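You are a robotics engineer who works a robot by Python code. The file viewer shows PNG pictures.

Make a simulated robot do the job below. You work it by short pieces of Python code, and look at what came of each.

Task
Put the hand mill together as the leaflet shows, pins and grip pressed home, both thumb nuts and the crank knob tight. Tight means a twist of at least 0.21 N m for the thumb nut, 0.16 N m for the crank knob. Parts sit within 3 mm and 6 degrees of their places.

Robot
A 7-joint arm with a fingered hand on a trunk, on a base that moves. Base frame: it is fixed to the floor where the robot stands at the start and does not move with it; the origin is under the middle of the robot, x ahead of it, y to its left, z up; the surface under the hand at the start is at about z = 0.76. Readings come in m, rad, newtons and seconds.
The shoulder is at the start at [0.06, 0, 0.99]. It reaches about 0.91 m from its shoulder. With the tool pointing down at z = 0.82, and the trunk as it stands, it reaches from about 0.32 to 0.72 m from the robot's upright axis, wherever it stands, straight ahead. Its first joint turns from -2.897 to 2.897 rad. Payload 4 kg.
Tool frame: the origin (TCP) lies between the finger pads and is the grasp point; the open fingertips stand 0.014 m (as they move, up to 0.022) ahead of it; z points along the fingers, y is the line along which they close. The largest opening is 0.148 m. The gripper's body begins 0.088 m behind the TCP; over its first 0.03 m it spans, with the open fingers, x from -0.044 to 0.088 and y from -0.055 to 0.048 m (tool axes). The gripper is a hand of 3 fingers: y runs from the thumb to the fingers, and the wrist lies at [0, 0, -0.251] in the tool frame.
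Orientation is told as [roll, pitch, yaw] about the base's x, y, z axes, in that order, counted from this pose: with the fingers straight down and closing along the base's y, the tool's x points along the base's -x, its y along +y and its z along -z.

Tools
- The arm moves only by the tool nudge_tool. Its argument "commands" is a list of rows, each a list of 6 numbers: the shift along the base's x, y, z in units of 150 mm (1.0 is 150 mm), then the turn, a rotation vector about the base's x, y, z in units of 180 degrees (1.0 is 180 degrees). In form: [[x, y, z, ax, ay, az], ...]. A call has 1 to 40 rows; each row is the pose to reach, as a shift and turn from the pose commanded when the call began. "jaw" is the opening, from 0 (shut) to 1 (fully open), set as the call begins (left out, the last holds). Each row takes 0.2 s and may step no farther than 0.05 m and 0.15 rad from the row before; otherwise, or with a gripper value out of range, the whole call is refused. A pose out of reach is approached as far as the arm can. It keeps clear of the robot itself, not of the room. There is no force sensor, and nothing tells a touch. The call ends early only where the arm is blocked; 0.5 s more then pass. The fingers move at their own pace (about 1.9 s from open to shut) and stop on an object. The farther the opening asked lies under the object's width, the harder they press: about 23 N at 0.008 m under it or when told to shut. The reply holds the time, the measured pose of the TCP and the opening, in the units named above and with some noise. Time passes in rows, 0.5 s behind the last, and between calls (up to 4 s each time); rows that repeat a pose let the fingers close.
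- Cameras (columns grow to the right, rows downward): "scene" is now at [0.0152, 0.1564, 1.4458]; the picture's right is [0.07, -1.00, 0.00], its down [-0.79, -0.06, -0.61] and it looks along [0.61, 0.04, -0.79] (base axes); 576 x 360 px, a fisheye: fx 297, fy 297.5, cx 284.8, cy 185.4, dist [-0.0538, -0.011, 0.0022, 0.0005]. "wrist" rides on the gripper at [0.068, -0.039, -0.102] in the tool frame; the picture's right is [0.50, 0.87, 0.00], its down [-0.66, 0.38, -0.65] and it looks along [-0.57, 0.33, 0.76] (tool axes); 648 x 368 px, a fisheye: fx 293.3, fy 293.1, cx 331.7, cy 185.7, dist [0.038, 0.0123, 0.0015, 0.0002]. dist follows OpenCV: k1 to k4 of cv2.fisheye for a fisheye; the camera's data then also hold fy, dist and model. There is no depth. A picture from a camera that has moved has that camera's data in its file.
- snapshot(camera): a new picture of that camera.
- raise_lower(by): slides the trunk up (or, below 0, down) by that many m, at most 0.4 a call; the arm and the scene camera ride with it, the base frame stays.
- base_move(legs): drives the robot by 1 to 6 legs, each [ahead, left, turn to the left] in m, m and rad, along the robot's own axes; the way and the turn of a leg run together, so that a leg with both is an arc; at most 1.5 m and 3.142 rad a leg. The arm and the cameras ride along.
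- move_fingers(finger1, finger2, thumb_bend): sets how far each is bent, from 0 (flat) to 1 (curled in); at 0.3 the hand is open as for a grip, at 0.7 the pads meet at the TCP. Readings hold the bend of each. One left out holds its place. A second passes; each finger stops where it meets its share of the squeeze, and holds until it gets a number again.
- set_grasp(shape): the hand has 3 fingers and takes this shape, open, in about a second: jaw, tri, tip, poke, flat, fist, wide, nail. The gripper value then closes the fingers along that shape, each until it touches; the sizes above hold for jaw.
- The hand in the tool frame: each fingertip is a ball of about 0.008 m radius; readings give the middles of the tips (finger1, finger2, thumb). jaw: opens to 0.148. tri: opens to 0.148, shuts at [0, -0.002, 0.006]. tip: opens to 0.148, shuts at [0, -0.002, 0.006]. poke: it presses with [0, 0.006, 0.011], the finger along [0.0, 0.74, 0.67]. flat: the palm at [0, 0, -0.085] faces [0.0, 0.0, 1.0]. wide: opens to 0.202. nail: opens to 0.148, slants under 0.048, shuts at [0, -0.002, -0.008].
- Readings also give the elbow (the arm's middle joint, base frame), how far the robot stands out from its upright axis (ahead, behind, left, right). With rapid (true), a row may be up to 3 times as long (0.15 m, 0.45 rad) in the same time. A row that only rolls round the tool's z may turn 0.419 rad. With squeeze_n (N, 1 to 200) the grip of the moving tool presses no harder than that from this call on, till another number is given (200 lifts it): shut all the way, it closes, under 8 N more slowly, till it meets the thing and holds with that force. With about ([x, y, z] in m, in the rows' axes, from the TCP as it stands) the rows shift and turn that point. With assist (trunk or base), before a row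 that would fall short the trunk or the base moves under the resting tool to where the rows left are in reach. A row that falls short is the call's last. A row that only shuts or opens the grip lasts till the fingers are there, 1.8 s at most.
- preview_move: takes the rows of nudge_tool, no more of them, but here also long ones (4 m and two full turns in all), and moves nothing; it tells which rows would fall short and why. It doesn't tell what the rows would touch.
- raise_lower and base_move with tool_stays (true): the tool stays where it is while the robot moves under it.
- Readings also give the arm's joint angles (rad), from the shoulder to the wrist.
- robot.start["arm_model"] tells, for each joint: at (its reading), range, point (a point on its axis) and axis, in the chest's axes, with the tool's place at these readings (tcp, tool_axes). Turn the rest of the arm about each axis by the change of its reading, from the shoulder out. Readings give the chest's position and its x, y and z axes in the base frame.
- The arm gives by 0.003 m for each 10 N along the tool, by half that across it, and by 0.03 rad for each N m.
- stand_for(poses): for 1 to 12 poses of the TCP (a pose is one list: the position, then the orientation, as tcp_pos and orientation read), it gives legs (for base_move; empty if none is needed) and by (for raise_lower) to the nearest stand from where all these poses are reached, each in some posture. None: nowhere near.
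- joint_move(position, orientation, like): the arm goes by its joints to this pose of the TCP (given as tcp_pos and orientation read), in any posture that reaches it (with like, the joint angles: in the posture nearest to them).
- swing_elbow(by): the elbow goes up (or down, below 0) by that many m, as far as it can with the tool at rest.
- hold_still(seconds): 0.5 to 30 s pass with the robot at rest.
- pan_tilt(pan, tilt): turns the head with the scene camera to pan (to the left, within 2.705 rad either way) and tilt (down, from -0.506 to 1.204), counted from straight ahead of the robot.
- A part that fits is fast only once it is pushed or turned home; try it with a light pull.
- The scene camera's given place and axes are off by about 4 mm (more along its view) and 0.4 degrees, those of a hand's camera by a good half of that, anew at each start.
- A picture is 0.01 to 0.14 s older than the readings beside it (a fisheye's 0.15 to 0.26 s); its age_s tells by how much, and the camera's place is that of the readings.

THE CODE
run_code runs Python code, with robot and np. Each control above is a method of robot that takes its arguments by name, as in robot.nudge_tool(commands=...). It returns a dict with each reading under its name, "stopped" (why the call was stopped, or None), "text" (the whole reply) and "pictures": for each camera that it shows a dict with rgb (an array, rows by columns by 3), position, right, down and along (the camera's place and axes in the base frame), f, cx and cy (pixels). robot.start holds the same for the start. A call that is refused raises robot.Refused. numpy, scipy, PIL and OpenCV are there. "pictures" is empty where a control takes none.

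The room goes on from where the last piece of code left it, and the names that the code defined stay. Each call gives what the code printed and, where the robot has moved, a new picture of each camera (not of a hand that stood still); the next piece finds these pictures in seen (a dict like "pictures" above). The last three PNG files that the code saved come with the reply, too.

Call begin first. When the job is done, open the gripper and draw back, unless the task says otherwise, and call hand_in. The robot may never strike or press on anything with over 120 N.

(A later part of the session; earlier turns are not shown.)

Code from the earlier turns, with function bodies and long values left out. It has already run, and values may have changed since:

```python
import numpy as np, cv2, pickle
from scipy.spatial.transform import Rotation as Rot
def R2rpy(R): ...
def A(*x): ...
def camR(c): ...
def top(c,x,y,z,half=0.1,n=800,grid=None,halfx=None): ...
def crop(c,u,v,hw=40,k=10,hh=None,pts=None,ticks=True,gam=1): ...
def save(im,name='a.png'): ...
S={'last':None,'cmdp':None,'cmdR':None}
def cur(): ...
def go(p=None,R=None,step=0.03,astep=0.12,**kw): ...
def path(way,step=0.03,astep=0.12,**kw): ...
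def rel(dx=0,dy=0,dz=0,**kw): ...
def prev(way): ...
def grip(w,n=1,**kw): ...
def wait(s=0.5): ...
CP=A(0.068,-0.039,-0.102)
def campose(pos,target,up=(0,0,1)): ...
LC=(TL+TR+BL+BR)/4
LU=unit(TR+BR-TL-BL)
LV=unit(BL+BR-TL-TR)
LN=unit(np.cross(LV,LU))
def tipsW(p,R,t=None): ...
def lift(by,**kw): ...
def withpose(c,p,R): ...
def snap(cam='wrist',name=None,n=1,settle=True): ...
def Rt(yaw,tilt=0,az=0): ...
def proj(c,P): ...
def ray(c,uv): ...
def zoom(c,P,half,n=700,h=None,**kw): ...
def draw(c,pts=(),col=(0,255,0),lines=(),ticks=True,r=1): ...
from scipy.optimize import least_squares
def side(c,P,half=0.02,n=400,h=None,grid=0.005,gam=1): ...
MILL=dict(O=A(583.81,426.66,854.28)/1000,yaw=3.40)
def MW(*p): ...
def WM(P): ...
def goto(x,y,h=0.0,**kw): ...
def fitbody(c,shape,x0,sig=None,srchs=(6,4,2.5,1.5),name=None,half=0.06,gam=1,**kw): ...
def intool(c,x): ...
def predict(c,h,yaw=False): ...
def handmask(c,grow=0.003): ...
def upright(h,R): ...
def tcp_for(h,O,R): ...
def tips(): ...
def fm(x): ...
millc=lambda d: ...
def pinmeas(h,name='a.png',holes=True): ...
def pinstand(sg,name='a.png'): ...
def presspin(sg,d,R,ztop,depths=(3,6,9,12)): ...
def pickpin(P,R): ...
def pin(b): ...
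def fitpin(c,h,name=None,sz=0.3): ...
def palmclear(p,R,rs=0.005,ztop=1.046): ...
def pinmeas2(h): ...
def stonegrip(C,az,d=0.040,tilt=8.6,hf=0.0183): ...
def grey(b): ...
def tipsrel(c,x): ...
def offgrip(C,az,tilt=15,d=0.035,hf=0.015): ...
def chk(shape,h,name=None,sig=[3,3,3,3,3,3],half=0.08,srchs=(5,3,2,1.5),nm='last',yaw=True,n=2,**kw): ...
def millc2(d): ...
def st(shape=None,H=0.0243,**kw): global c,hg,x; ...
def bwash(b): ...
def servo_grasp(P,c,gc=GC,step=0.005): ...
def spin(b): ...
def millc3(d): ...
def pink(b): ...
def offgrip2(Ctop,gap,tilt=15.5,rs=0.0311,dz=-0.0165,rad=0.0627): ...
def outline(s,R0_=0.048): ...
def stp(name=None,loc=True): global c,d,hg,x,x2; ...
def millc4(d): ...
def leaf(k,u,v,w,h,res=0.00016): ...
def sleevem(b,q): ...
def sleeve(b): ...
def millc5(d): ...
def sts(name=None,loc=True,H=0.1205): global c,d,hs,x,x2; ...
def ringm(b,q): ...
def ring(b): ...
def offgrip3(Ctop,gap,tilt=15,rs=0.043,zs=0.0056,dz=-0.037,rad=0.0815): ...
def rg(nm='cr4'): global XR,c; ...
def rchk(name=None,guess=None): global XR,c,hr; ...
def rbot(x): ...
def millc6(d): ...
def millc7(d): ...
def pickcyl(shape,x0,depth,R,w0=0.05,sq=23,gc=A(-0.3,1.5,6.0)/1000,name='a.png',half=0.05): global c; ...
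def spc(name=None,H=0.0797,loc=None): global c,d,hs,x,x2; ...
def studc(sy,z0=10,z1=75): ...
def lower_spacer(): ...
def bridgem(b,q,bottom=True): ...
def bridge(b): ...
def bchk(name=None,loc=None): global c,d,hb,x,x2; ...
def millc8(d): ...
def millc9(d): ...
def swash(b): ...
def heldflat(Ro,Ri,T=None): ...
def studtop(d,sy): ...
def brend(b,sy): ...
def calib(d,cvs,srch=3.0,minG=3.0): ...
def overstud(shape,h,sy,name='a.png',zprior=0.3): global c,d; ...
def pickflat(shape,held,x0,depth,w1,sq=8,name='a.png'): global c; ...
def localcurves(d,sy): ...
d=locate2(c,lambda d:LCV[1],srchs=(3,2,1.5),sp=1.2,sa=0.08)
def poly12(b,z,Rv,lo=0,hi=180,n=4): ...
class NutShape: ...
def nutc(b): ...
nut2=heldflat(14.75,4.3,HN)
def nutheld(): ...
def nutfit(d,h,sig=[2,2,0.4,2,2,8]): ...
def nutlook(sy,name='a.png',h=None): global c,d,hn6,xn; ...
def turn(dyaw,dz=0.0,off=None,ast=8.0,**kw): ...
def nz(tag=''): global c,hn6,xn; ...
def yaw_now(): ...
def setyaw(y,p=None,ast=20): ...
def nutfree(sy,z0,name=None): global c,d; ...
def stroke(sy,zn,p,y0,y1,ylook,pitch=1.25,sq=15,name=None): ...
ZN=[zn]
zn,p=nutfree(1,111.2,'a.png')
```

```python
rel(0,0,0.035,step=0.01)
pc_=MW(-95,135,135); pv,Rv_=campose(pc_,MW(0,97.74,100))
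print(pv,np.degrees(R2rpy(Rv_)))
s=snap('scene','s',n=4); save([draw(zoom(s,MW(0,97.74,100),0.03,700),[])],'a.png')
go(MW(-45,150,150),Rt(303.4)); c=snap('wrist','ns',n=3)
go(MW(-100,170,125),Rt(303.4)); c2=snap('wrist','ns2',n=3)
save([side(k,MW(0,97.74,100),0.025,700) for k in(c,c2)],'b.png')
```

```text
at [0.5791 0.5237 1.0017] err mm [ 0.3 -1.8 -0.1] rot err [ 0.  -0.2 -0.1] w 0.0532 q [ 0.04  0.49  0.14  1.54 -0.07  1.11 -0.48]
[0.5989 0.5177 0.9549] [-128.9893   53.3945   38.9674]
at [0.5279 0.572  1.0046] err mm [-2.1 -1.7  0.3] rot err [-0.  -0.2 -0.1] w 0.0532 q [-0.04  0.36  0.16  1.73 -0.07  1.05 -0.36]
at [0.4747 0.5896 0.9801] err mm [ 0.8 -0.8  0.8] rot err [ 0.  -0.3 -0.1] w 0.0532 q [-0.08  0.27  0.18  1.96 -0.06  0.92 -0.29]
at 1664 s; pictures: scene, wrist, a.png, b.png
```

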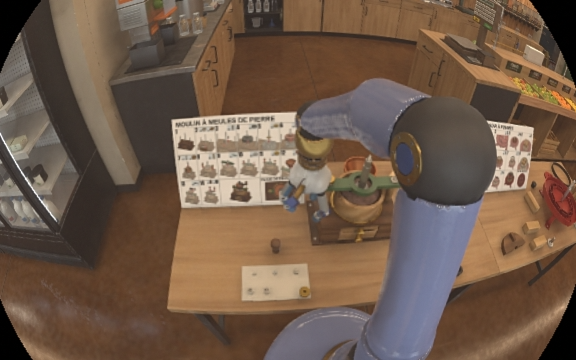

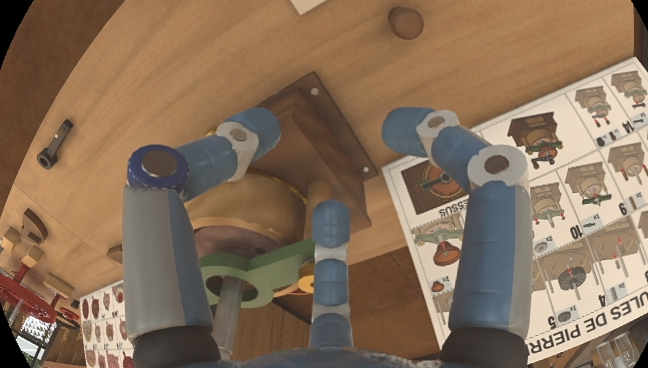

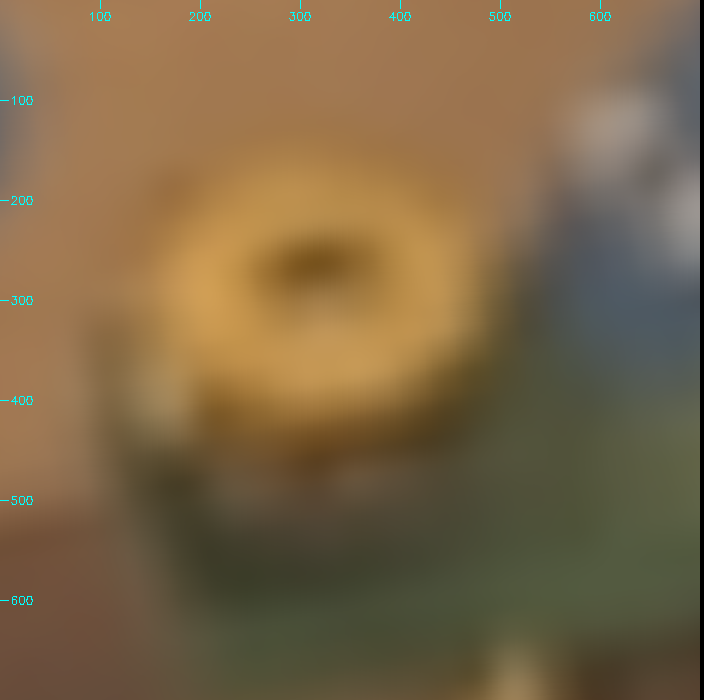

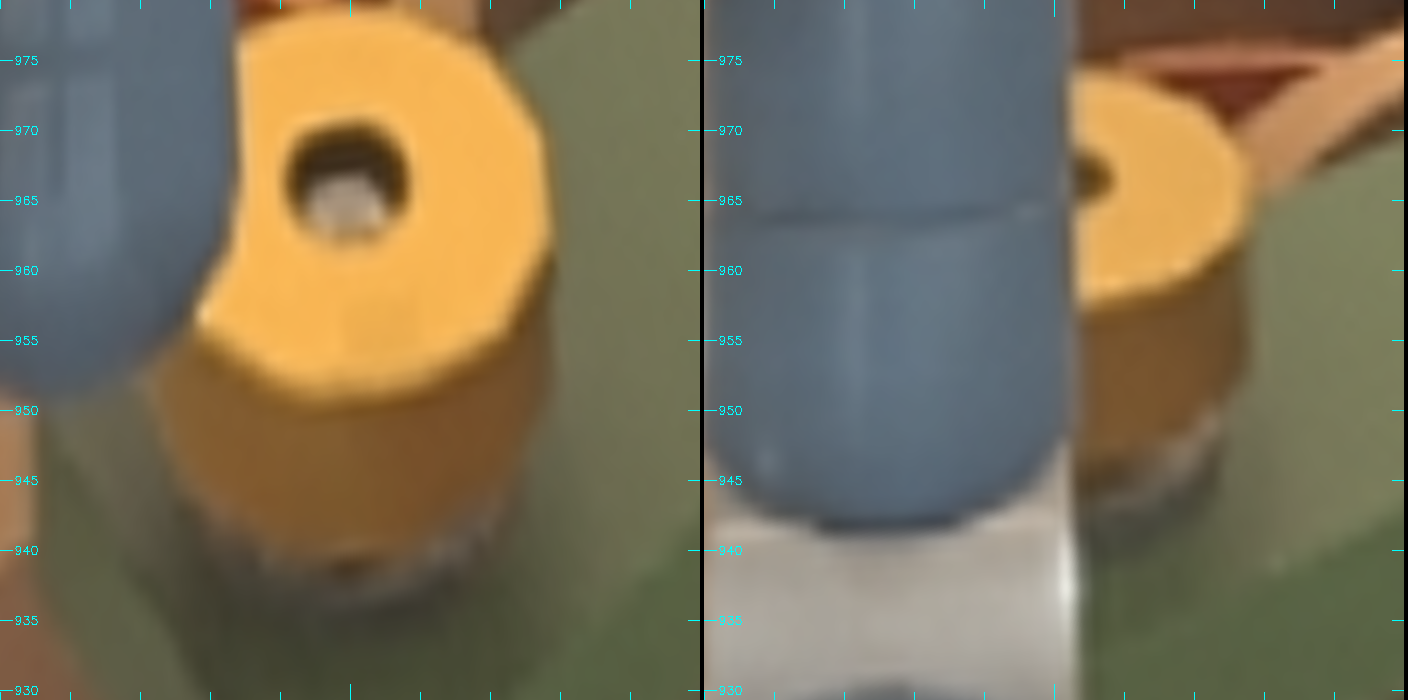

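```python
def viewpose(P,az,el,dist,tilt,side_=12):
    "camera at azimuth az and elevation el from P; hand tilted toward P"
    cam=np.array(P)+dist*A(np.cos(np.radians(az))*np.cos(np.radians(el)),np.sin(np.radians(az))*np.cos(np.radians(el)),np.sin(np.radians(el)))
    a=az+side_; R=Rt(a-210+360,tilt,a+180); return cam-R@CP,R
pv,Rv_=viewpose(MW(0,97.74,99),170,9,0.19,35,-14)
print(WM(pv),[np.round(WM(t)) for t in tipsW(pv,Rv_)],WM(pv+Rv_@CP))
prev([(pv,Rv_)])
```

```text
[-73.7046  84.5555  90.1315] [array([-70., 116.,  77.]), array([-46.,  71., 105.]), array([-97.,  62.,  76.])] [-182.5519  141.23    128.7225]
every row is in reach
fingertips at the last pose, as now bent (base frame): [[0.508, 0.537, 0.932], [0.533, 0.493, 0.96], [0.483, 0.482, 0.931]]
at 1664 s; pictures: scene, wrist
```

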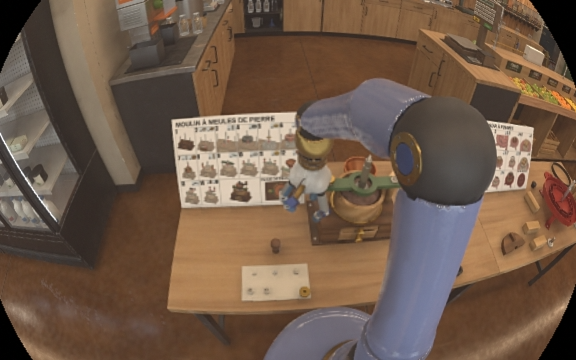

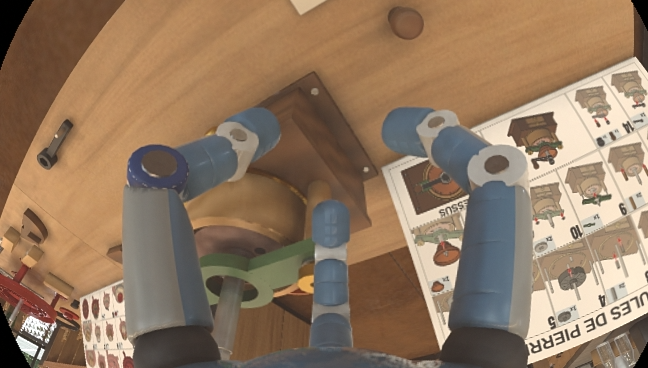

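```python
path([(pv+A(-0.02,0.01,0.03),Rv_),(pv,Rv_,0.01)])
c=snap('wrist','nside',n=4)
save(side(c,MW(0,97.74,100),0.028,900),'b.png')
```

```text
at [0.5041 0.5045 0.9453] err mm [-1.1 -2.2  0.9] rot err [ 0.  -0.1  0.2] w 0.0532 q [-0.26  0.19 -0.04  2.4  -1.46  0.35  0.96]
at 1667 s; pictures: scene, wrist, b.png
```

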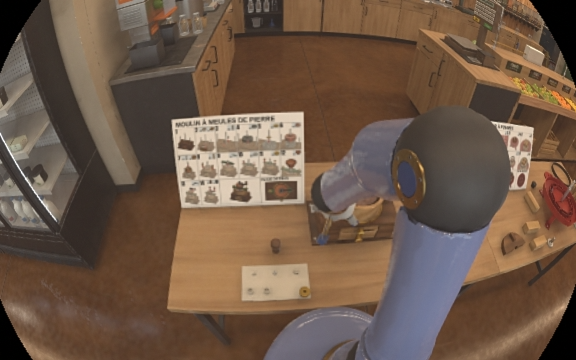

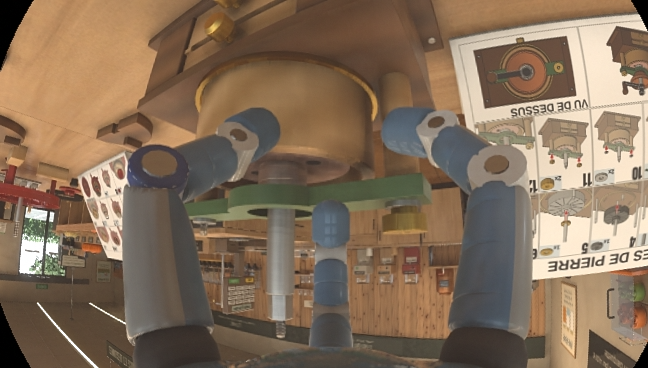

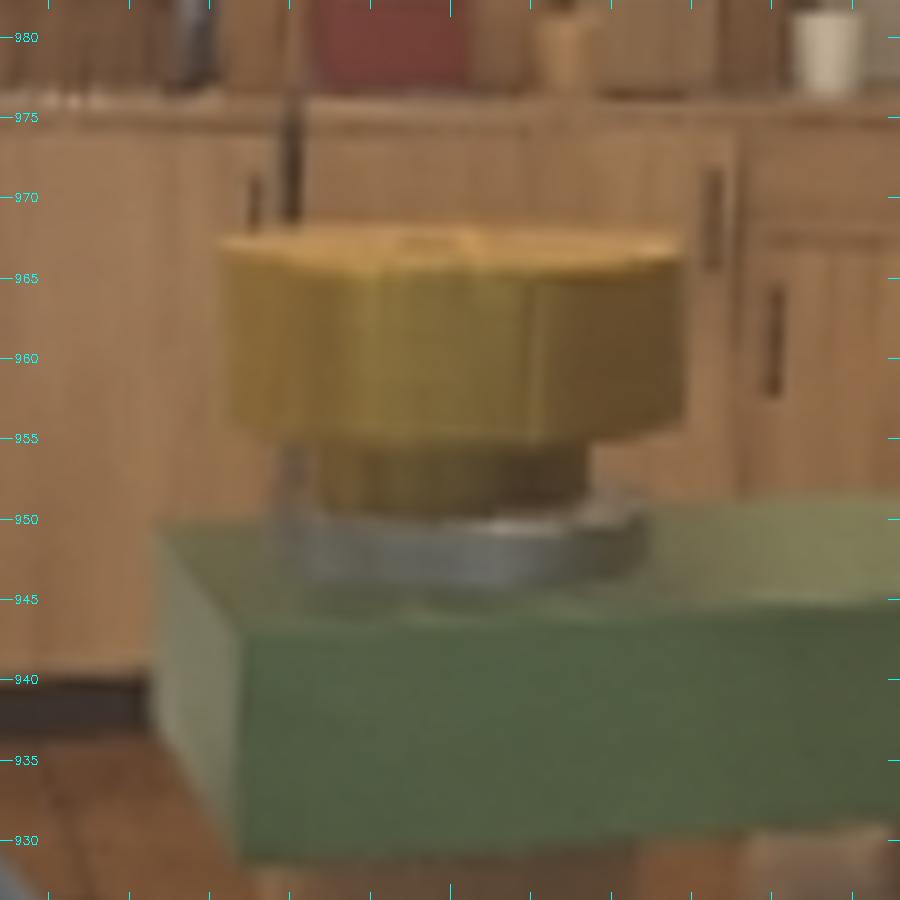

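```python
path([(pv+A(-0.02,0.01,0.05),Rv_),(MW(-20,105,150),Rt(303.4)),(MW(0,97.74,135),Rt(303.4)),(MW(0,97.74,113),Rt(303.4),0.006)])
zn,p=nutfree(1,111.8)
go(S['cmdp']+(MW(0,97.74,zn+0.5)-p),step=0.002); zn,p=nutfree(1,111.8)
def yawerr(n=4):
    v=[]
    for i in range(n):
        wait(0.5); v.append(Rot.from_matrix(cur()[1]@S['cmdR'].T).as_rotvec()[2])
    return np.mean(v),np.std(v)
TW=[]
def twist(n,step,tag):
    for i in range(n):
        turn(step,quiet=True); m_,s_=yawerr(3); c=snap('wrist',None,n=2,settle=False)
        TW.append((tag,yaw_now(),m_,c)); print(tag,'yaw %.1f  give %.4f rad (sd %.4f) -> %.2f Nm'%(yaw_now(),m_,s_,m_/0.03),'pos err',np.round((np.array(S['last']['tcp_pos'])-S['cmdp'])*1000,1),'q7',S['last']['joint angles'][6])
turn(12,quiet=True)
twist(4,-3,'free')
```

```text
at [0.5779 0.52   0.9675] err mm [-0.1 -4.2  0.2] rot err [-0.1  0.1 -0. ] w 0.0532 q [ 0.    0.53  0.08  1.58 -0.05  1.03 -0.49]
body [578.19 524.24 966.22   0.2    0.7 ]
free nut [  0.17   0.   111.94] tcp [ -0.9   -2.65 113.92]
at [0.5779 0.525  0.9654] err mm [-0.9 -1.9 -0.4] rot err [-0.1  0.1 -0.1] w 0.0532 q [ 0.    0.53  0.08  1.58 -0.05  1.03 -0.49]
body [578.15 524.19 966.34   0.11   0.56]
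free nut [  0.13  -0.04 112.06] tcp [ -0.52   0.31 111.93]
free yaw 312.4  give -0.0022 rad (sd 0.0000) -> -0.07 Nm pos err [-0.5 -2.7  0.7] q7 -0.627
free yaw 309.4  give 0.0041 rad (sd 0.0000) -> 0.14 Nm pos err [-1.8 -2.4  0.7] q7 -0.583
free yaw 306.4  give 0.0025 rad (sd 0.0000) -> 0.08 Nm pos err [-1.5 -2.3  0.7] q7 -0.534
free yaw 303.4  give 0.0039 rad (sd 0.0000) -> 0.13 Nm pos err [-1.4 -2.2  0.9] q7 -0.487
at 1681 s; pictures: scene, wrist
```

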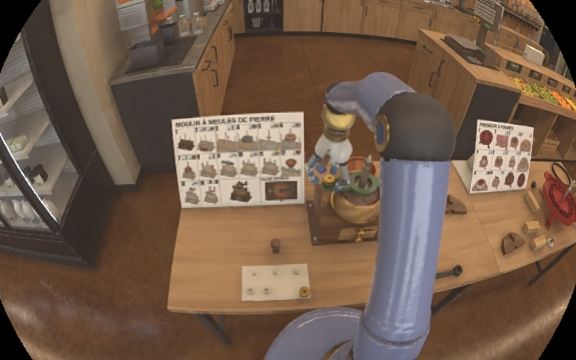

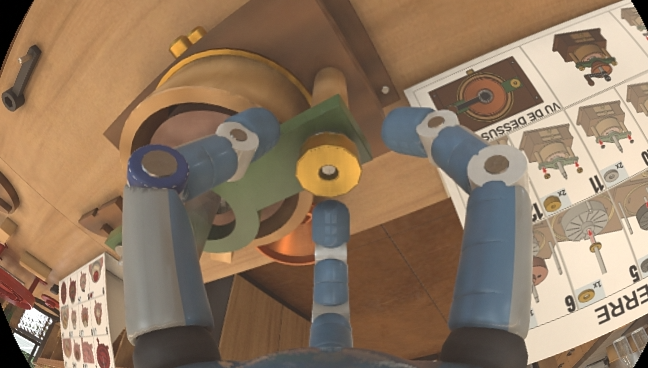

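```python
def relyaw(a,b,verbose=False):
    "turn of the camera about the upright from picture a to picture b, less the commanded turn (rad); also the shift"
    Rab=b['cmd'][1]@a['cmd'][1].T; pa,Ra=a['position'],camR(a)
    pb=b['cmd'][0]+Rab@(pa-a['cmd'][0]); Rb=Rab@Ra; bb=withpose(b,pb,Rb)
    H,W=368,648; U=np.stack(np.meshgrid(np.arange(W),np.arange(H)),-1).astype(float)
    if 'Pw' not in a:
        dd=ray(a,U); t=(0.7595-pa[2])/np.minimum(dd[...,2],-0.02); P=pa+dd*t[...,None]
        off=(P[...,0]<0.3)|(P[...,0]>0.88)|(P[...,1]>1.0); t2=np.minimum((0-pa[2])/np.minimum(dd[...,2],-0.02),3.0)
        tl=((LC-pa)@LN)/(dd@LN); Pl=pa+dd*tl[...,None]; onl=(tl>0)&(np.abs((Pl-LC)@LU)<0.2)&(np.abs((Pl-LC)@LV)<0.14)
        t=np.where(off,t2,t); t=np.where(onl,tl,t); P=pa+dd*t[...,None]
        tm=(0.9-pa[2])/np.minimum(dd[...,2],-0.02); Pm=(pa+dd*tm[...,None]-MILL['O']); mill=(np.abs(Pm[...,0])<0.13)&(np.abs(Pm[...,1])<0.16)
        a['Pw']=P; a['ok']=cv2.erode(((handmask(a)>50)&~mill).astype(np.uint8),np.ones((17,17),np.uint8))
    uv=proj(bb,a['Pw']).astype(np.float32); g=lambda im:cv2.cvtColor(im,cv2.COLOR_RGB2GRAY)
    wb=cv2.remap(g(b['rgb']),uv[...,0],uv[...,1],cv2.INTER_CUBIC); okb=cv2.erode(cv2.remap((handmask(b)>50).astype(np.uint8),uv[...,0],uv[...,1],cv2.INTER_NEAREST),np.ones((17,17),np.uint8))
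    f=cv2.goodFeaturesToTrack(g(a['rgb']),400,0.01,6,mask=a['ok']&okb)
    f2,st_,er=cv2.calcOpticalFlowPyrLK(g(a['rgb']),wb,f,None,winSize=(13,13),maxLevel=1)
    f,f2=f[st_[:,0]==1,0],f2[st_[:,0]==1,0]
    smp=lambda M,q:cv2.remap(M.astype(np.float32),q[None,:,0].astype(np.float32),q[None,:,1].astype(np.float32),cv2.INTER_LINEAR)[0]
    P=smp(a['Pw'],f).astype(float); obs=smp(uv,f2).astype(float)
    fun=lambda x:(proj(withpose(b,pb+x[:3]/1000,Rot.from_rotvec(x[3:]/1000).as_matrix()@Rb),P)-obs).ravel()
    r=least_squares(fun,np.zeros(6),loss='cauchy',f_scale=0.15)
    if verbose: print(len(f),np.median(np.abs(r.fun)),np.round(r.x,2))
    return r.x[5]/1000
for t in TW[:]: print(t[0],round(t[1],1),'visual give %.4f'%relyaw(TW[-1][3],t[3],True))
```

```text
162 0.10520041493795418 [-0.98  0.2  -0.44  0.56 -3.98 -5.9 ]
free 312.4 visual give -0.0059
198 0.07210504656175942 [-1.34 -0.21 -0.48 -0.15 -2.33 -0.68]
free 309.4 visual give -0.0007
236 0.15545429076681216 [-0.6  -0.12 -0.18 -0.06 -0.73 -0.49]
free 306.4 visual give -0.0005
288 8.345620344130111e-06 [ 0.  0.  0. -0.  0.  0.]
free 303.4 visual give 0.0000
at 1681 s; pictures: none, as the robot has not moved
```

```python
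def torque_test(y0,n=8,step=3,sq=200,wopen=0.05,pre=9,stop=0.45):
    p0=S['cmdp'].copy()
    setyaw(y0+pre,p0); setyaw(y0+3,p0); setyaw(y0,p0); F=[snap('wrist',None,n=2)]
    for i in range(n): setyaw(y0-step*(i+1),p0); F.append(snap('wrist',None,n=2))
    setyaw(y0+pre,p0); setyaw(y0+3,p0); setyaw(y0,p0)
    G=[snap('wrist',None,n=2)]; print('free again %.4f'%relyaw(F[0],G[0]))
    grip(0.033,quiet=True); grip(0.0,n=2,squeeze_n=sq,quiet=True); wait(1); tips()
    G=[snap('wrist',None,n=2)]; print('gripped %.4f'%relyaw(F[0],G[0])); T=[]
    for i in range(n):
        setyaw(y0-step*(i+1),p0); G.append(snap('wrist',None,n=2)); g=relyaw(F[i+1],G[-1]); T.append(g/0.03)
        print('turn %2d  give %.4f rad -> %.2f Nm   reading %.4f  pos err'%(step*(i+1),g,g/0.03,Rot.from_matrix(cur()[1]@S['cmdR'].T).as_rotvec()[2]),np.round((np.array(S['last']['tcp_pos'])-S['cmdp'])*1000,1),'tips',np.round(np.array(S['last']['fingertips'])[:,:2].ravel()*1000).astype(int))
        if T[-1]>stop or np.linalg.norm(np.array(S['last']['tcp_pos'])-S['cmdp'])>0.005: break
    return F,G,T
F,G,T=torque_test(315.4)
save([crop(k,333,165,50,7,50) for k in (G[0],G[-1])],'a.png')
```

```text
free again 0.0027
bend [0.65, 0.65, 0.61] r [18.9 18.6 20.4] z [3.5 4.  3.8] w 0.0314
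gripped 0.0029
turn  3  give 0.0048 rad -> 0.16 Nm   reading 0.0078  pos err [-1.4 -1.4  0.5] tips [ 16   9 -16  10   0 -20]
turn  6  give 0.0038 rad -> 0.13 Nm   reading 0.0041  pos err [-1.2 -1.6  0.4] tips [ 17   9 -15  10   0 -20]
turn  9  give 0.0040 rad -> 0.13 Nm   reading 0.0055  pos err [-0.6 -1.9  0.6] tips [ 15  11 -14  10   0 -20]
turn 12  give 0.0064 rad -> 0.21 Nm   reading 0.0079  pos err [-0.6 -1.7  0.6] tips [ 15  10 -15  10   0 -20]
turn 15  give 0.0037 rad -> 0.12 Nm   reading 0.0062  pos err [ 1.5 -1.3  0.9] tips [ 15   9 -15  10  -1 -21]
turn 18  give 0.0103 rad -> 0.34 Nm   reading 0.0116  pos err [ 1.7 -1.2  0.7] tips [ 16   9 -14  11  -1 -21]
turn 21  give 0.0150 rad -> 0.50 Nm   reading 0.0159  pos err [ 1.5 -1.1  0.9] tips [ 15   9 -14  11  -1 -21]
at 1706 s; pictures: scene, wrist, a.png
```

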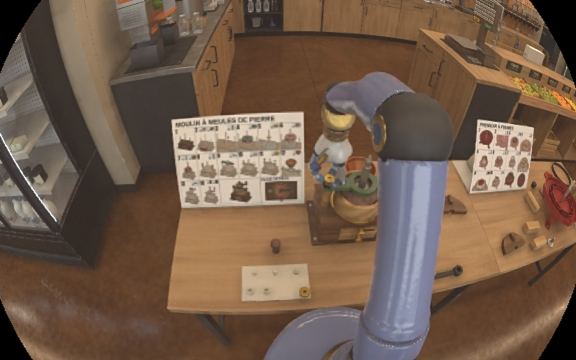

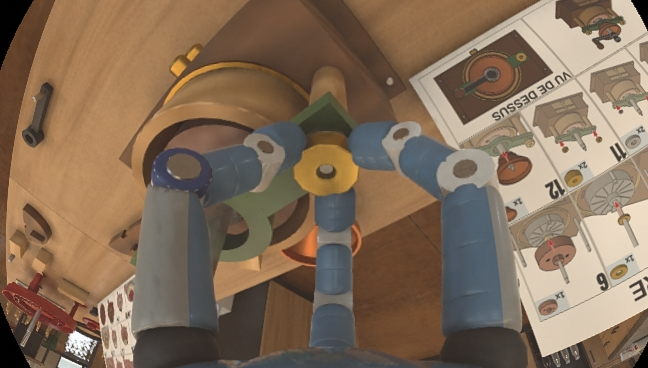

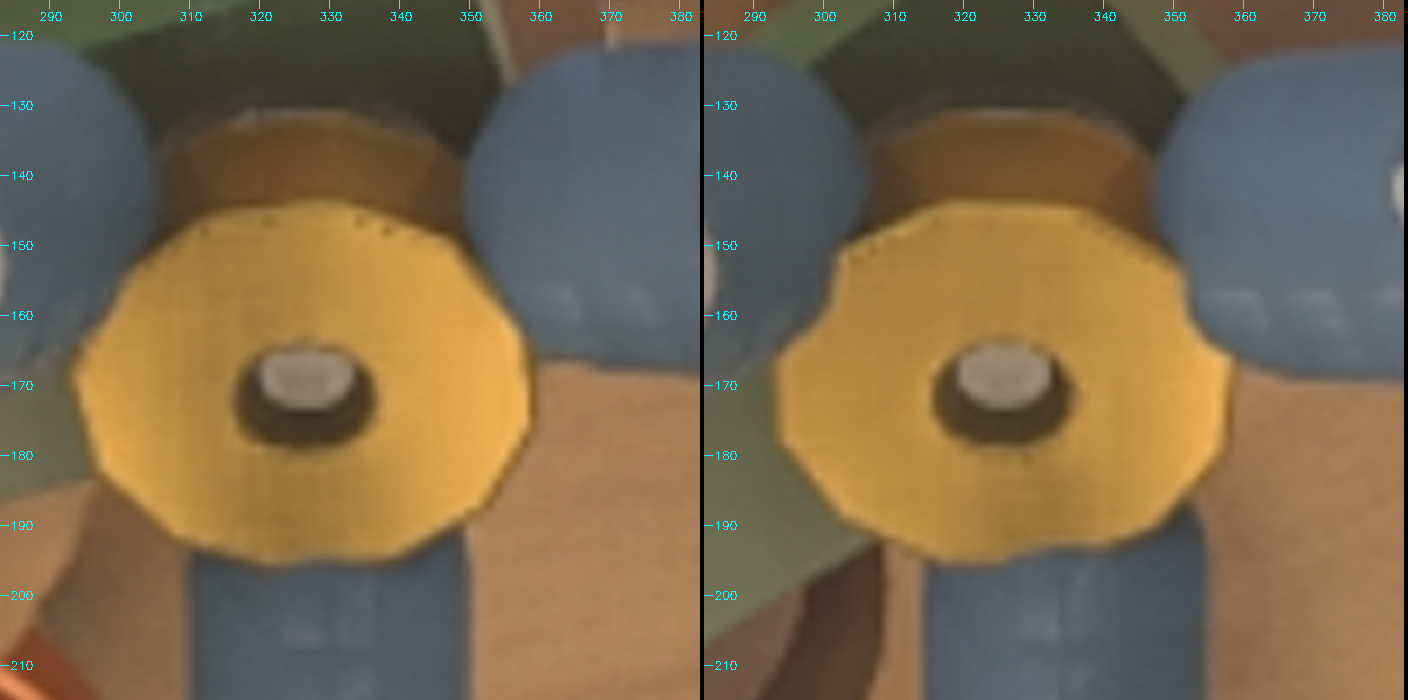

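```python
a=snap('wrist',None,n=3); grip(0.05,quiet=True); wait(1); b=snap('wrist',None,n=3)
g=relyaw(a,b,True); print('spring %.4f -> %.2f Nm'%(g,-g/0.03),' vs free baseline %.4f'%relyaw(F[7],b))
def nutyaw(k,z,sy):
    best=[]
    for y0 in (0,10,20):
        x=fitbody(k,NutShape([(0,180)],Rv=15.1,bottom=-1),np.r_[MW(0,sy*97.74,z)*1000,0,0,y0],[2,2,.2,.1,.1,15],(4,2.5,1.5),verbose=False,usemask=False)
        best.append(x[5]%30)
    return np.round(best,1)
save([top(k,*MW(0,97.74,111.9),0.02,600) for k in (F[7],b)],'a.png')
```

```text
294 0.039843639786603546 [ -0.94   0.84   0.65  -0.15   1.15 -13.51]
spring -0.0135 -> 0.45 Nm  vs free baseline 0.0019
at 1709 s; pictures: scene, wrist, a.png
```

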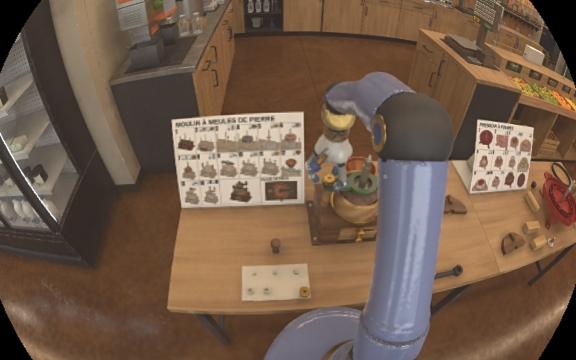

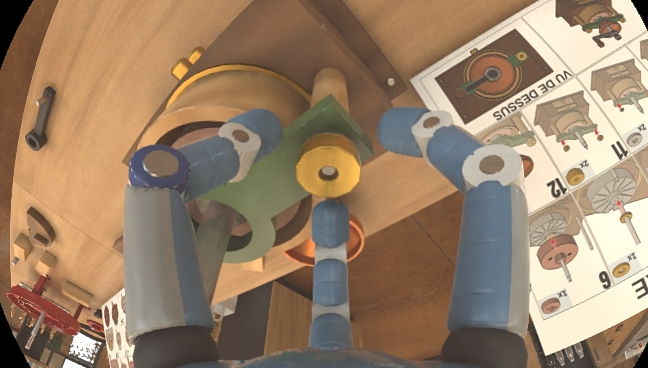

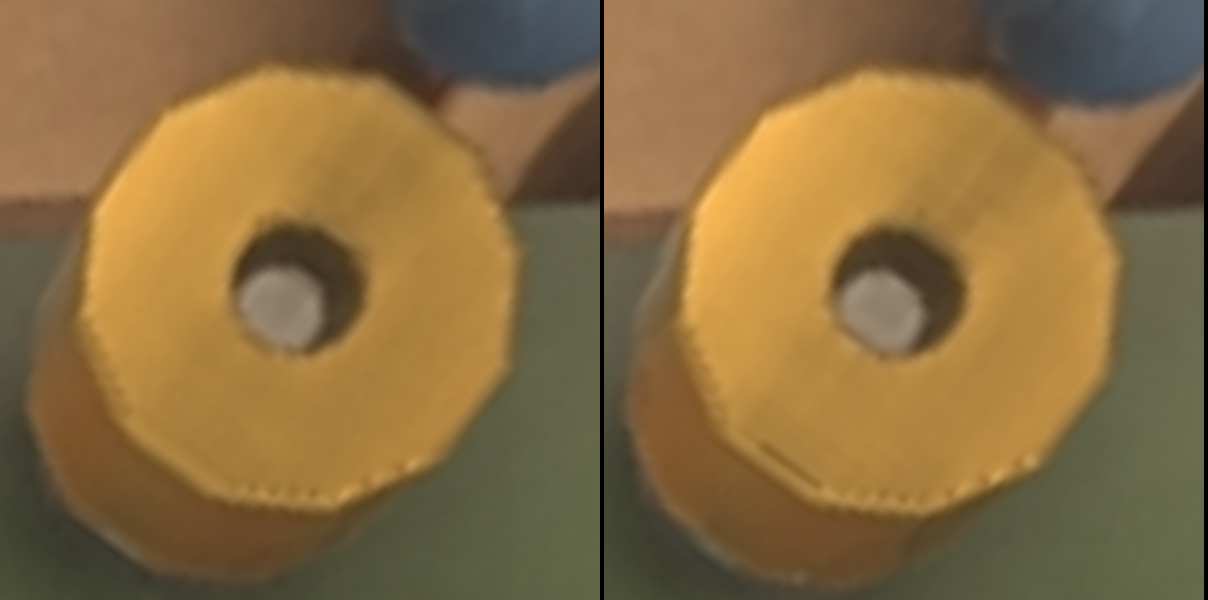

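```python
import inspect
rel(0,0,0.05,step=0.01); rel(0,0,0.06,step=0.02)
print(S['cmdp'],yaw_now(),S['last']['joint angles'])
```

```text
at [0.5789 0.5263 1.0167] err mm [ 0.1 -0.6  0.9] rot err [-0.1 -0.1  0.2] w 0.051 q [-0.02  0.48  0.06  1.51 -0.03  1.15 -0.35]
at [0.5771 0.5255 1.0753] err mm [-1.7 -1.4 -0.5] rot err [-0.1 -0.1  0.2] w 0.051 q [-0.02  0.43  0.06  1.4  -0.03  1.31 -0.35]
[0.5788 0.5269 1.0758] 294.4 [-0.021, 0.433, 0.059, 1.395, -0.028, 1.312, -0.349]
at 1712 s; pictures: scene, wrist
```

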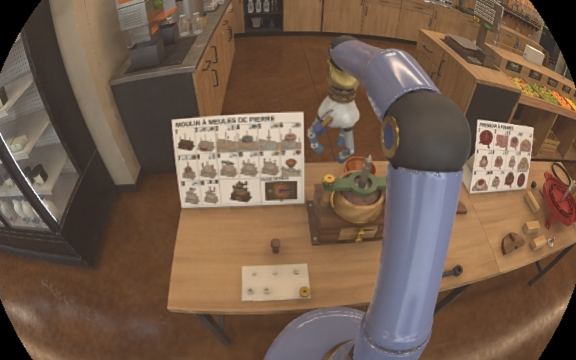

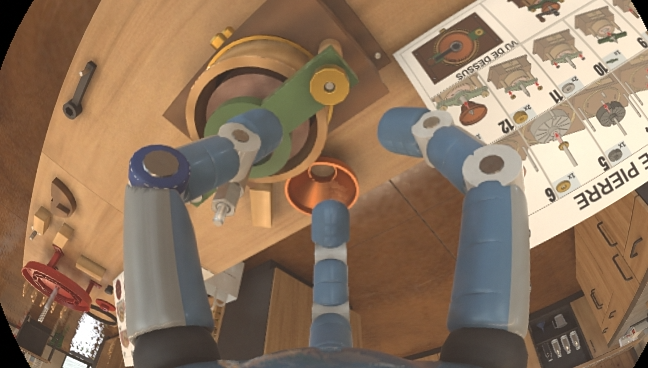

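```python
goto(-0.09,0.55)
print(S['last']['robot x, y, heading'],S['last']['chest position'],S['cmdp'])
go(A(0.40,0.589,1.02),Rt(303.4))
lift(-0.04)
print(S['last']['chest position'],S['cmdp'])
grip(0.052)
go(A(0.3347,0.5893,0.86),Rt(303.4))
```

```text
t 1713.3 tcp [0.4699, 0.5808, 1.0756] rpy [  0.1  -0.2 -65.6] w 0.051 bend [0.57, 0.56, 0.56] q [-0.02  0.43  0.06  1.4  -0.03  1.31 -0.35] stop None
[-0.0842, 0.5552, -0.002]
[-0.084, 0.5551, -0.002] [-0.0853, 0.5536, 1.0818] [0.4707 0.5808 1.0751]
at [0.4005 0.59   1.0205] err mm [0.5 1.  0.5] rot err [-0.3  0.  -0.1] w 0.051 q [-0.01  0.28  0.09  1.8  -0.04  1.07 -0.47]
t 1716.1 tcp [0.4002, 0.5901, 0.9815] rpy [ -0.3  -0.1 -56.7] w 0.051 bend [0.57, 0.56, 0.56] q [-0.02  0.28  0.09  1.8  -0.03  1.07 -0.46] stop None
[-0.0859, 0.5532, 1.0437] [0.4004 0.5901 0.9812]
at [0.4001 0.5901 0.9812] err mm [-0.3  0.   0. ] rot err [-0. -0.  0.] w 0.0522 q [-0.02  0.28  0.09  1.8  -0.03  1.07 -0.46]
at [0.3341 0.5865 0.8605] err mm [-0.6 -2.8  0.5] rot err [ 0.2 -0.4 -0.3] w 0.0524 q [-0.02  0.33  0.09  2.19 -0.04  0.62 -0.45]
at 1718 s; pictures: scene, wrist
```

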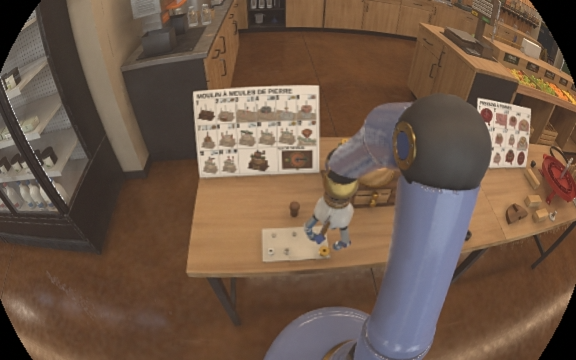

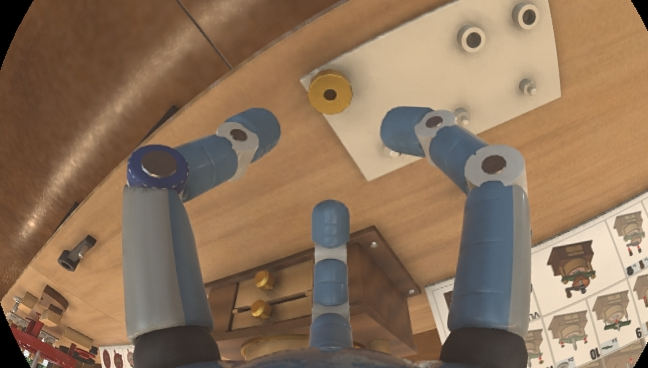

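```python
go(A(0.3347,0.5893,0.812),step=0.012)
c=snap('wrist','a',n=3)
xb=fitbody(c,nutc,np.r_[334.7,589.3,781.2,0,0],[3,3,0.3,.1,.1],(6,4,2.5,1.5),name='a.png',half=0.03)
print(xb)
```

```text
at [0.3342 0.5893 0.8132] err mm [-0.5  0.   1.2] rot err [ 0.2 -0.3 -0.1] w 0.0524 q [-0.04  0.45  0.08  2.21 -0.06  0.48 -0.43]
fit n 46 of 46 med 0.28 in0.5 0.72 sd [0.15 0.1  0.26 0.1  0.1 ]
body [335.33 589.33 781.19   0.01  -0.02]
[335.3317 589.3342 781.1872   0.0074  -0.0159]
at 1720 s; pictures: scene, wrist, a.png
```

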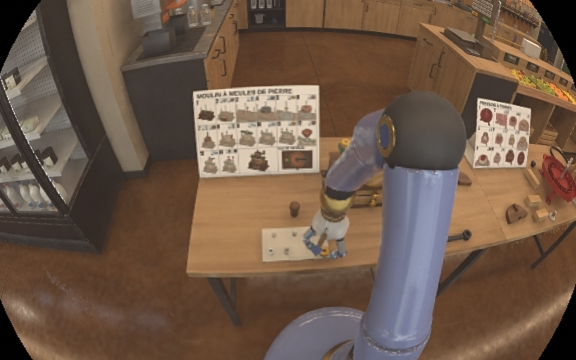

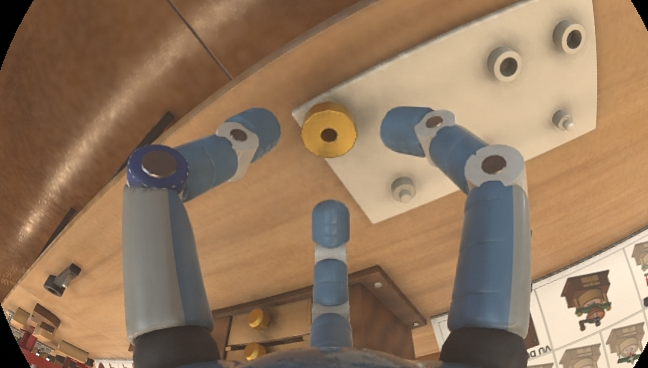

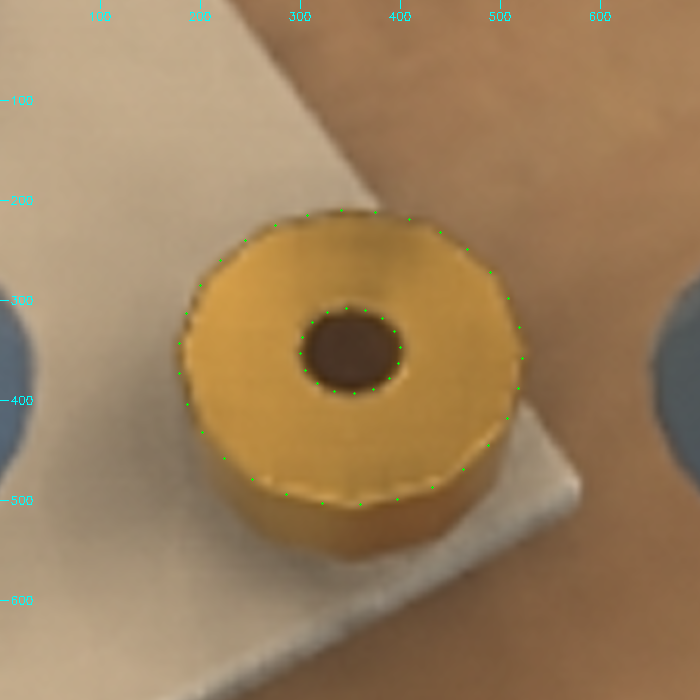

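```python
xn,hn=pickflat(nutc,nut2,np.r_[335.3,589.3,781.2,0,0],0.0037,0.036,sq=15)
print(xn,hn)
```

```text
fit n 46 of 46 med 0.27 in0.5 0.70 sd [0.15 0.09 0.26 0.1  0.1 ]
body [335.3  589.34 781.17   0.01  -0.01]
shift [ -0.82  -1.15 -29.57]
at [0.3335 0.5879 0.7826] err mm [-0.4 -0.2  0.2] rot err [ 0.2 -0.2 -0. ] w 0.0524 q [-0.04  0.52  0.06  2.22 -0.08  0.4  -0.42]
fit n 45 of 46 med 0.40 in0.5 0.58 sd [0.18 0.1  0.25 0.1  0.1 ]
body [334.87 589.23 780.83   0.02   0.02]
shift [0.2  0.44 0.59]
at [0.3336 0.5878 0.7829] err mm [-0.5 -0.8 -0.1] rot err [ 0.3 -0.2 -0.1] w 0.0524 q [-0.04  0.52  0.06  2.22 -0.08  0.39 -0.42]
fit n 45 of 46 med 0.36 in0.5 0.60 sd [0.17 0.1  0.25 0.1  0.1 ]
body [334.88 589.27 780.79   0.04   0.05]
before closing [0.3124 1.4216 1.2131]
at [0.3337 0.5878 0.7829] err mm [-0.4 -0.8 -0.1] rot err [ 0.3 -0.2 -0.2] w 0.0351 q [-0.04  0.52  0.06  2.22 -0.08  0.39 -0.42]
at [0.3336 0.5878 0.7827] err mm [-0.5 -0.8 -0.3] rot err [ 0.3 -0.2 -0.2] w 0.024 q [-0.04  0.52  0.06  2.22 -0.08  0.39 -0.42]
bend [0.65, 0.64, 0.63] r [17.7 20.  19.8] z [6.8 6.6 6.2] w 0.0239
at [0.333  0.5882 0.7951] err mm [-1.1 -0.4  0.1] rot err [ 0.3 -0.2 -0.2] w 0.0242 q [-0.04  0.49  0.07  2.22 -0.07  0.43 -0.42]
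at [0.3328 0.5875 0.8145] err mm [-1.3 -1.1 -0.5] rot err [ 0.3 -0.2 -0.2] w 0.0243 q [-0.03  0.44  0.08  2.22 -0.06  0.49 -0.43]
fit n 41 of 41 med 0.26 in0.5 0.68 sd [0.23 0.13 0.32 0.62 0.64]
body [334.65 585.95 813.36   2.92   0.93]
in tool [-2.19 -0.06  0.92] drot [-0.81  2.84  0.05]
bend [0.65, 0.64, 0.63] r [17.7 20.1 19.4] z [6.8 6.3 5.6] w 0.0243
[334.6498 585.9471 813.355    2.9158   0.9257] (array([-0.0022, -0.0001,  0.0009]), array([[-0.5478,  0.8352, -0.049 ],
       [ 0.8364,  0.5481, -0.0082],
       [ 0.02  , -0.0455, -0.9988]]))
at 1729 s; pictures: scene, wrist, a.png
```

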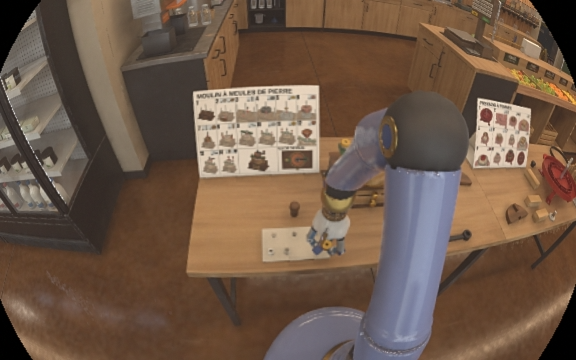

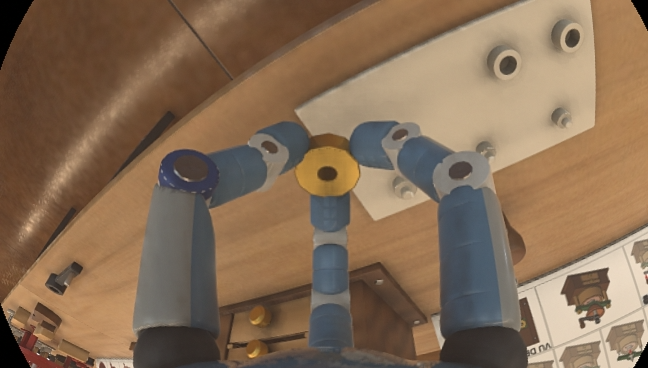

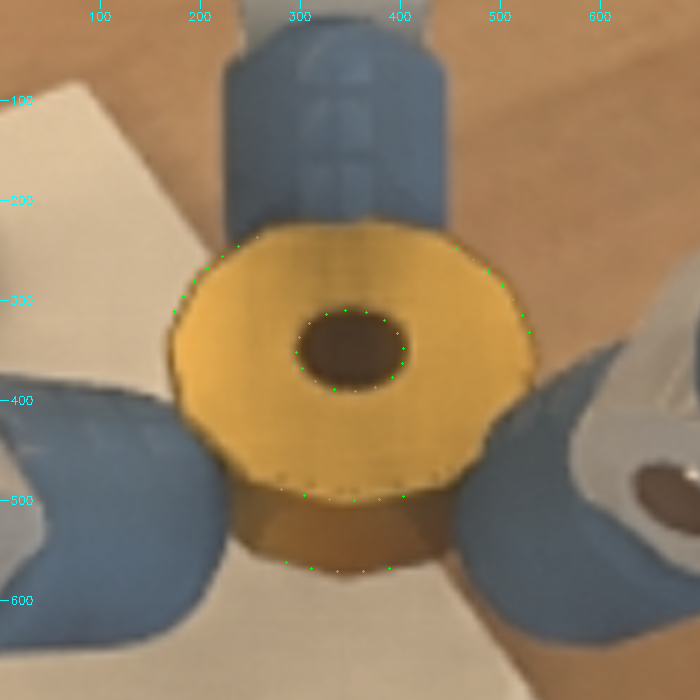

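```python
go(A(0.36,0.589,0.95),step=0.025)
c=snap('wrist','a',n=3)
best=None
for yw in (0,7.5,15,22.5):
    x=fitbody(c,nutheld(),np.r_[predict(c,hn,False)[:5],yw],[2,2,0.4,3,3,8],(3,2,1.5),usemask=False)
xn=x
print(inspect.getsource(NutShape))
```

```text
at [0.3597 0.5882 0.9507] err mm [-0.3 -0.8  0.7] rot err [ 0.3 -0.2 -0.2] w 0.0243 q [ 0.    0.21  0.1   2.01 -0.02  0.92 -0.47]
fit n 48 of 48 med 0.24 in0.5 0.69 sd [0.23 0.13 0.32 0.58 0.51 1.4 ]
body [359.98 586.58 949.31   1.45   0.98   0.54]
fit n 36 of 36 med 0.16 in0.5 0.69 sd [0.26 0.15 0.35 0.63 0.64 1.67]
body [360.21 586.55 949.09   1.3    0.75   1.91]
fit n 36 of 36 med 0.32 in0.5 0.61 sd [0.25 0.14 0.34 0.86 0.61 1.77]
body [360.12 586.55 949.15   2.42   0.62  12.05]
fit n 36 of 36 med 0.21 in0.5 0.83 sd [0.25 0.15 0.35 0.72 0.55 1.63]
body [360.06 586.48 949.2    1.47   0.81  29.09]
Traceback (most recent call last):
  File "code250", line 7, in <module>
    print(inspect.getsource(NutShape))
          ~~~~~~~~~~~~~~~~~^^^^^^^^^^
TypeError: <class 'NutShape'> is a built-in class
at 1731 s; pictures: scene, wrist
```

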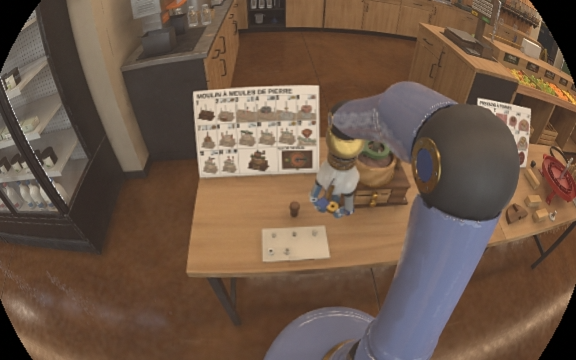

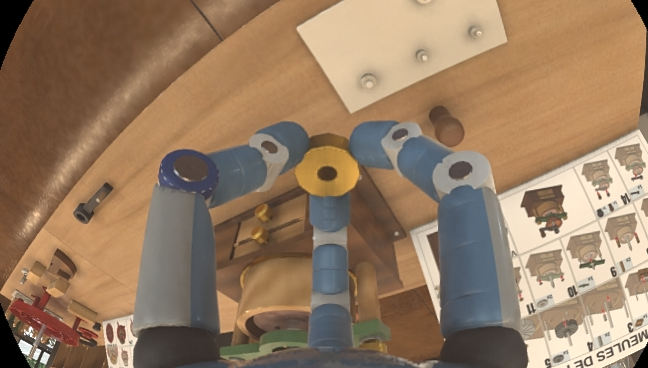

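```python
x=fitbody(c,nutheld(),np.r_[360.05,586.5,949.25,1.4,0.9,0],[2,2,0.4,3,3,8],(2,1.5),usemask=False,name='a.png',half=0.025)
hn6=intool(c,x); hn=hn6; print(hn6)
go(A(0.40,0.56,1.04),step=0.025)
lift(0.04)
setyaw(363.4)
goto(0.016,0.33)
print(S['last']['robot x, y, heading'],S['last']['chest position'],S['cmdp'],yaw_now())
```

```text
fit n 40 of 40 med 0.22 in0.5 0.62 sd [0.25 0.15 0.34 0.7  0.52 1.61]
body [359.99 586.55 949.31   1.37   0.91   1.44]
(array([-0.002 , -0.0004,  0.0006]), array([[-0.5277,  0.8491, -0.0253],
       [ 0.8493,  0.5279,  0.0055],
       [ 0.0181, -0.0186, -0.9997]]))
at [0.3985 0.5587 1.0399] err mm [-1.5 -1.3 -0.1] rot err [ 0.3 -0.2 -0.2] w 0.0243 q [ 0.05  0.22  0.08  1.7  -0.01  1.22 -0.56]
t 1734.0 tcp [0.4, 0.5589, 1.0799] rpy [  0.3   0.1 -56.8] w 0.0239 bend [0.65, 0.64, 0.63] q [ 0.05  0.21  0.08  1.7  -0.01  1.23 -0.56] stop None
t 1738.5 tcp [0.4981, 0.338, 1.0803] rpy [-0.1 -0.1  3.7] w 0.024 bend [0.65, 0.64, 0.63] q [ 0.15  0.22  0.2   1.69 -0.04  1.23 -1.58] stop None
[0.0103, 0.3339, -0.002]
[0.0102, 0.3341, -0.002] [0.011, 0.3323, 1.0821] [0.4972 0.3383 1.0791] 363.69201264365824
at 1739 s; pictures: scene, wrist, a.png
```

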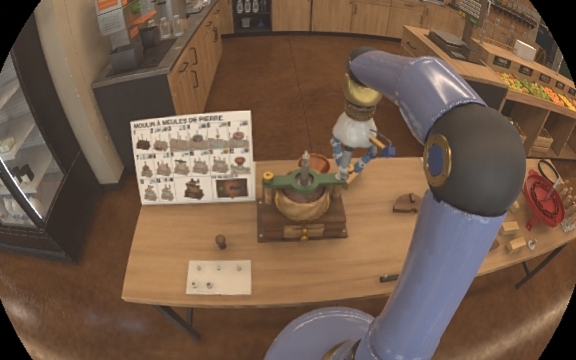

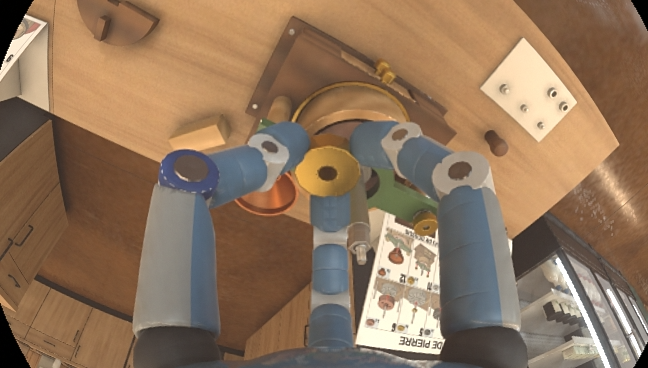

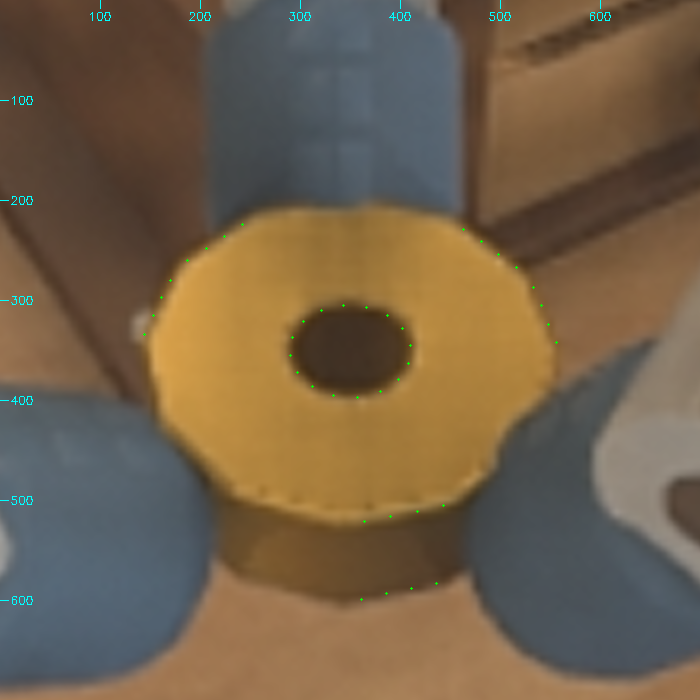

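```python
Rn=upright(hn6,Rt(363.4))
print(np.degrees(Rot.from_matrix(Rn@Rt(363.4).T).as_rotvec()))
pt=tcp_for(hn6,MW(0,-97.74,140),Rn)
go(A(pt[0],pt[1],1.07),Rn,step=0.02)
go(pt,Rn,step=0.012)
xn,e=overstud(nut2,hn6,-1)
```

```text
[ 0.4028 -1.4296 -0.    ]
at [0.588  0.3283 1.0695] err mm [ 0.4 -1.  -0.5] rot err [ 0.1 -0.  -0.2] w 0.0241 q [ 0.13  0.48  0.18  1.34 -0.08  1.3  -1.58]
at [0.5882 0.3276 0.9943] err mm [ 0.6 -1.7 -0.5] rot err [-0.  -0.2 -0.2] w 0.024 q [ 0.13  0.54  0.18  1.49 -0.1   1.1  -1.57]
fit n 69 of 73 med 0.11 in0.5 0.97 sd [0.32 0.26 0.47 0.06 0.07 0.09]
camera correction [-0.18  0.22  0.44 -0.04  0.04  0.07]
fit n 41 of 41 med 0.19 in0.5 0.80 sd [0.19 0.13 0.26 0.64 0.54]
body [589.72 328.32 993.73   1.48   0.8 ]
offset from stud axis [  0.07  -0.78 139.45]
at 1743 s; pictures: scene, wrist, a.png
```

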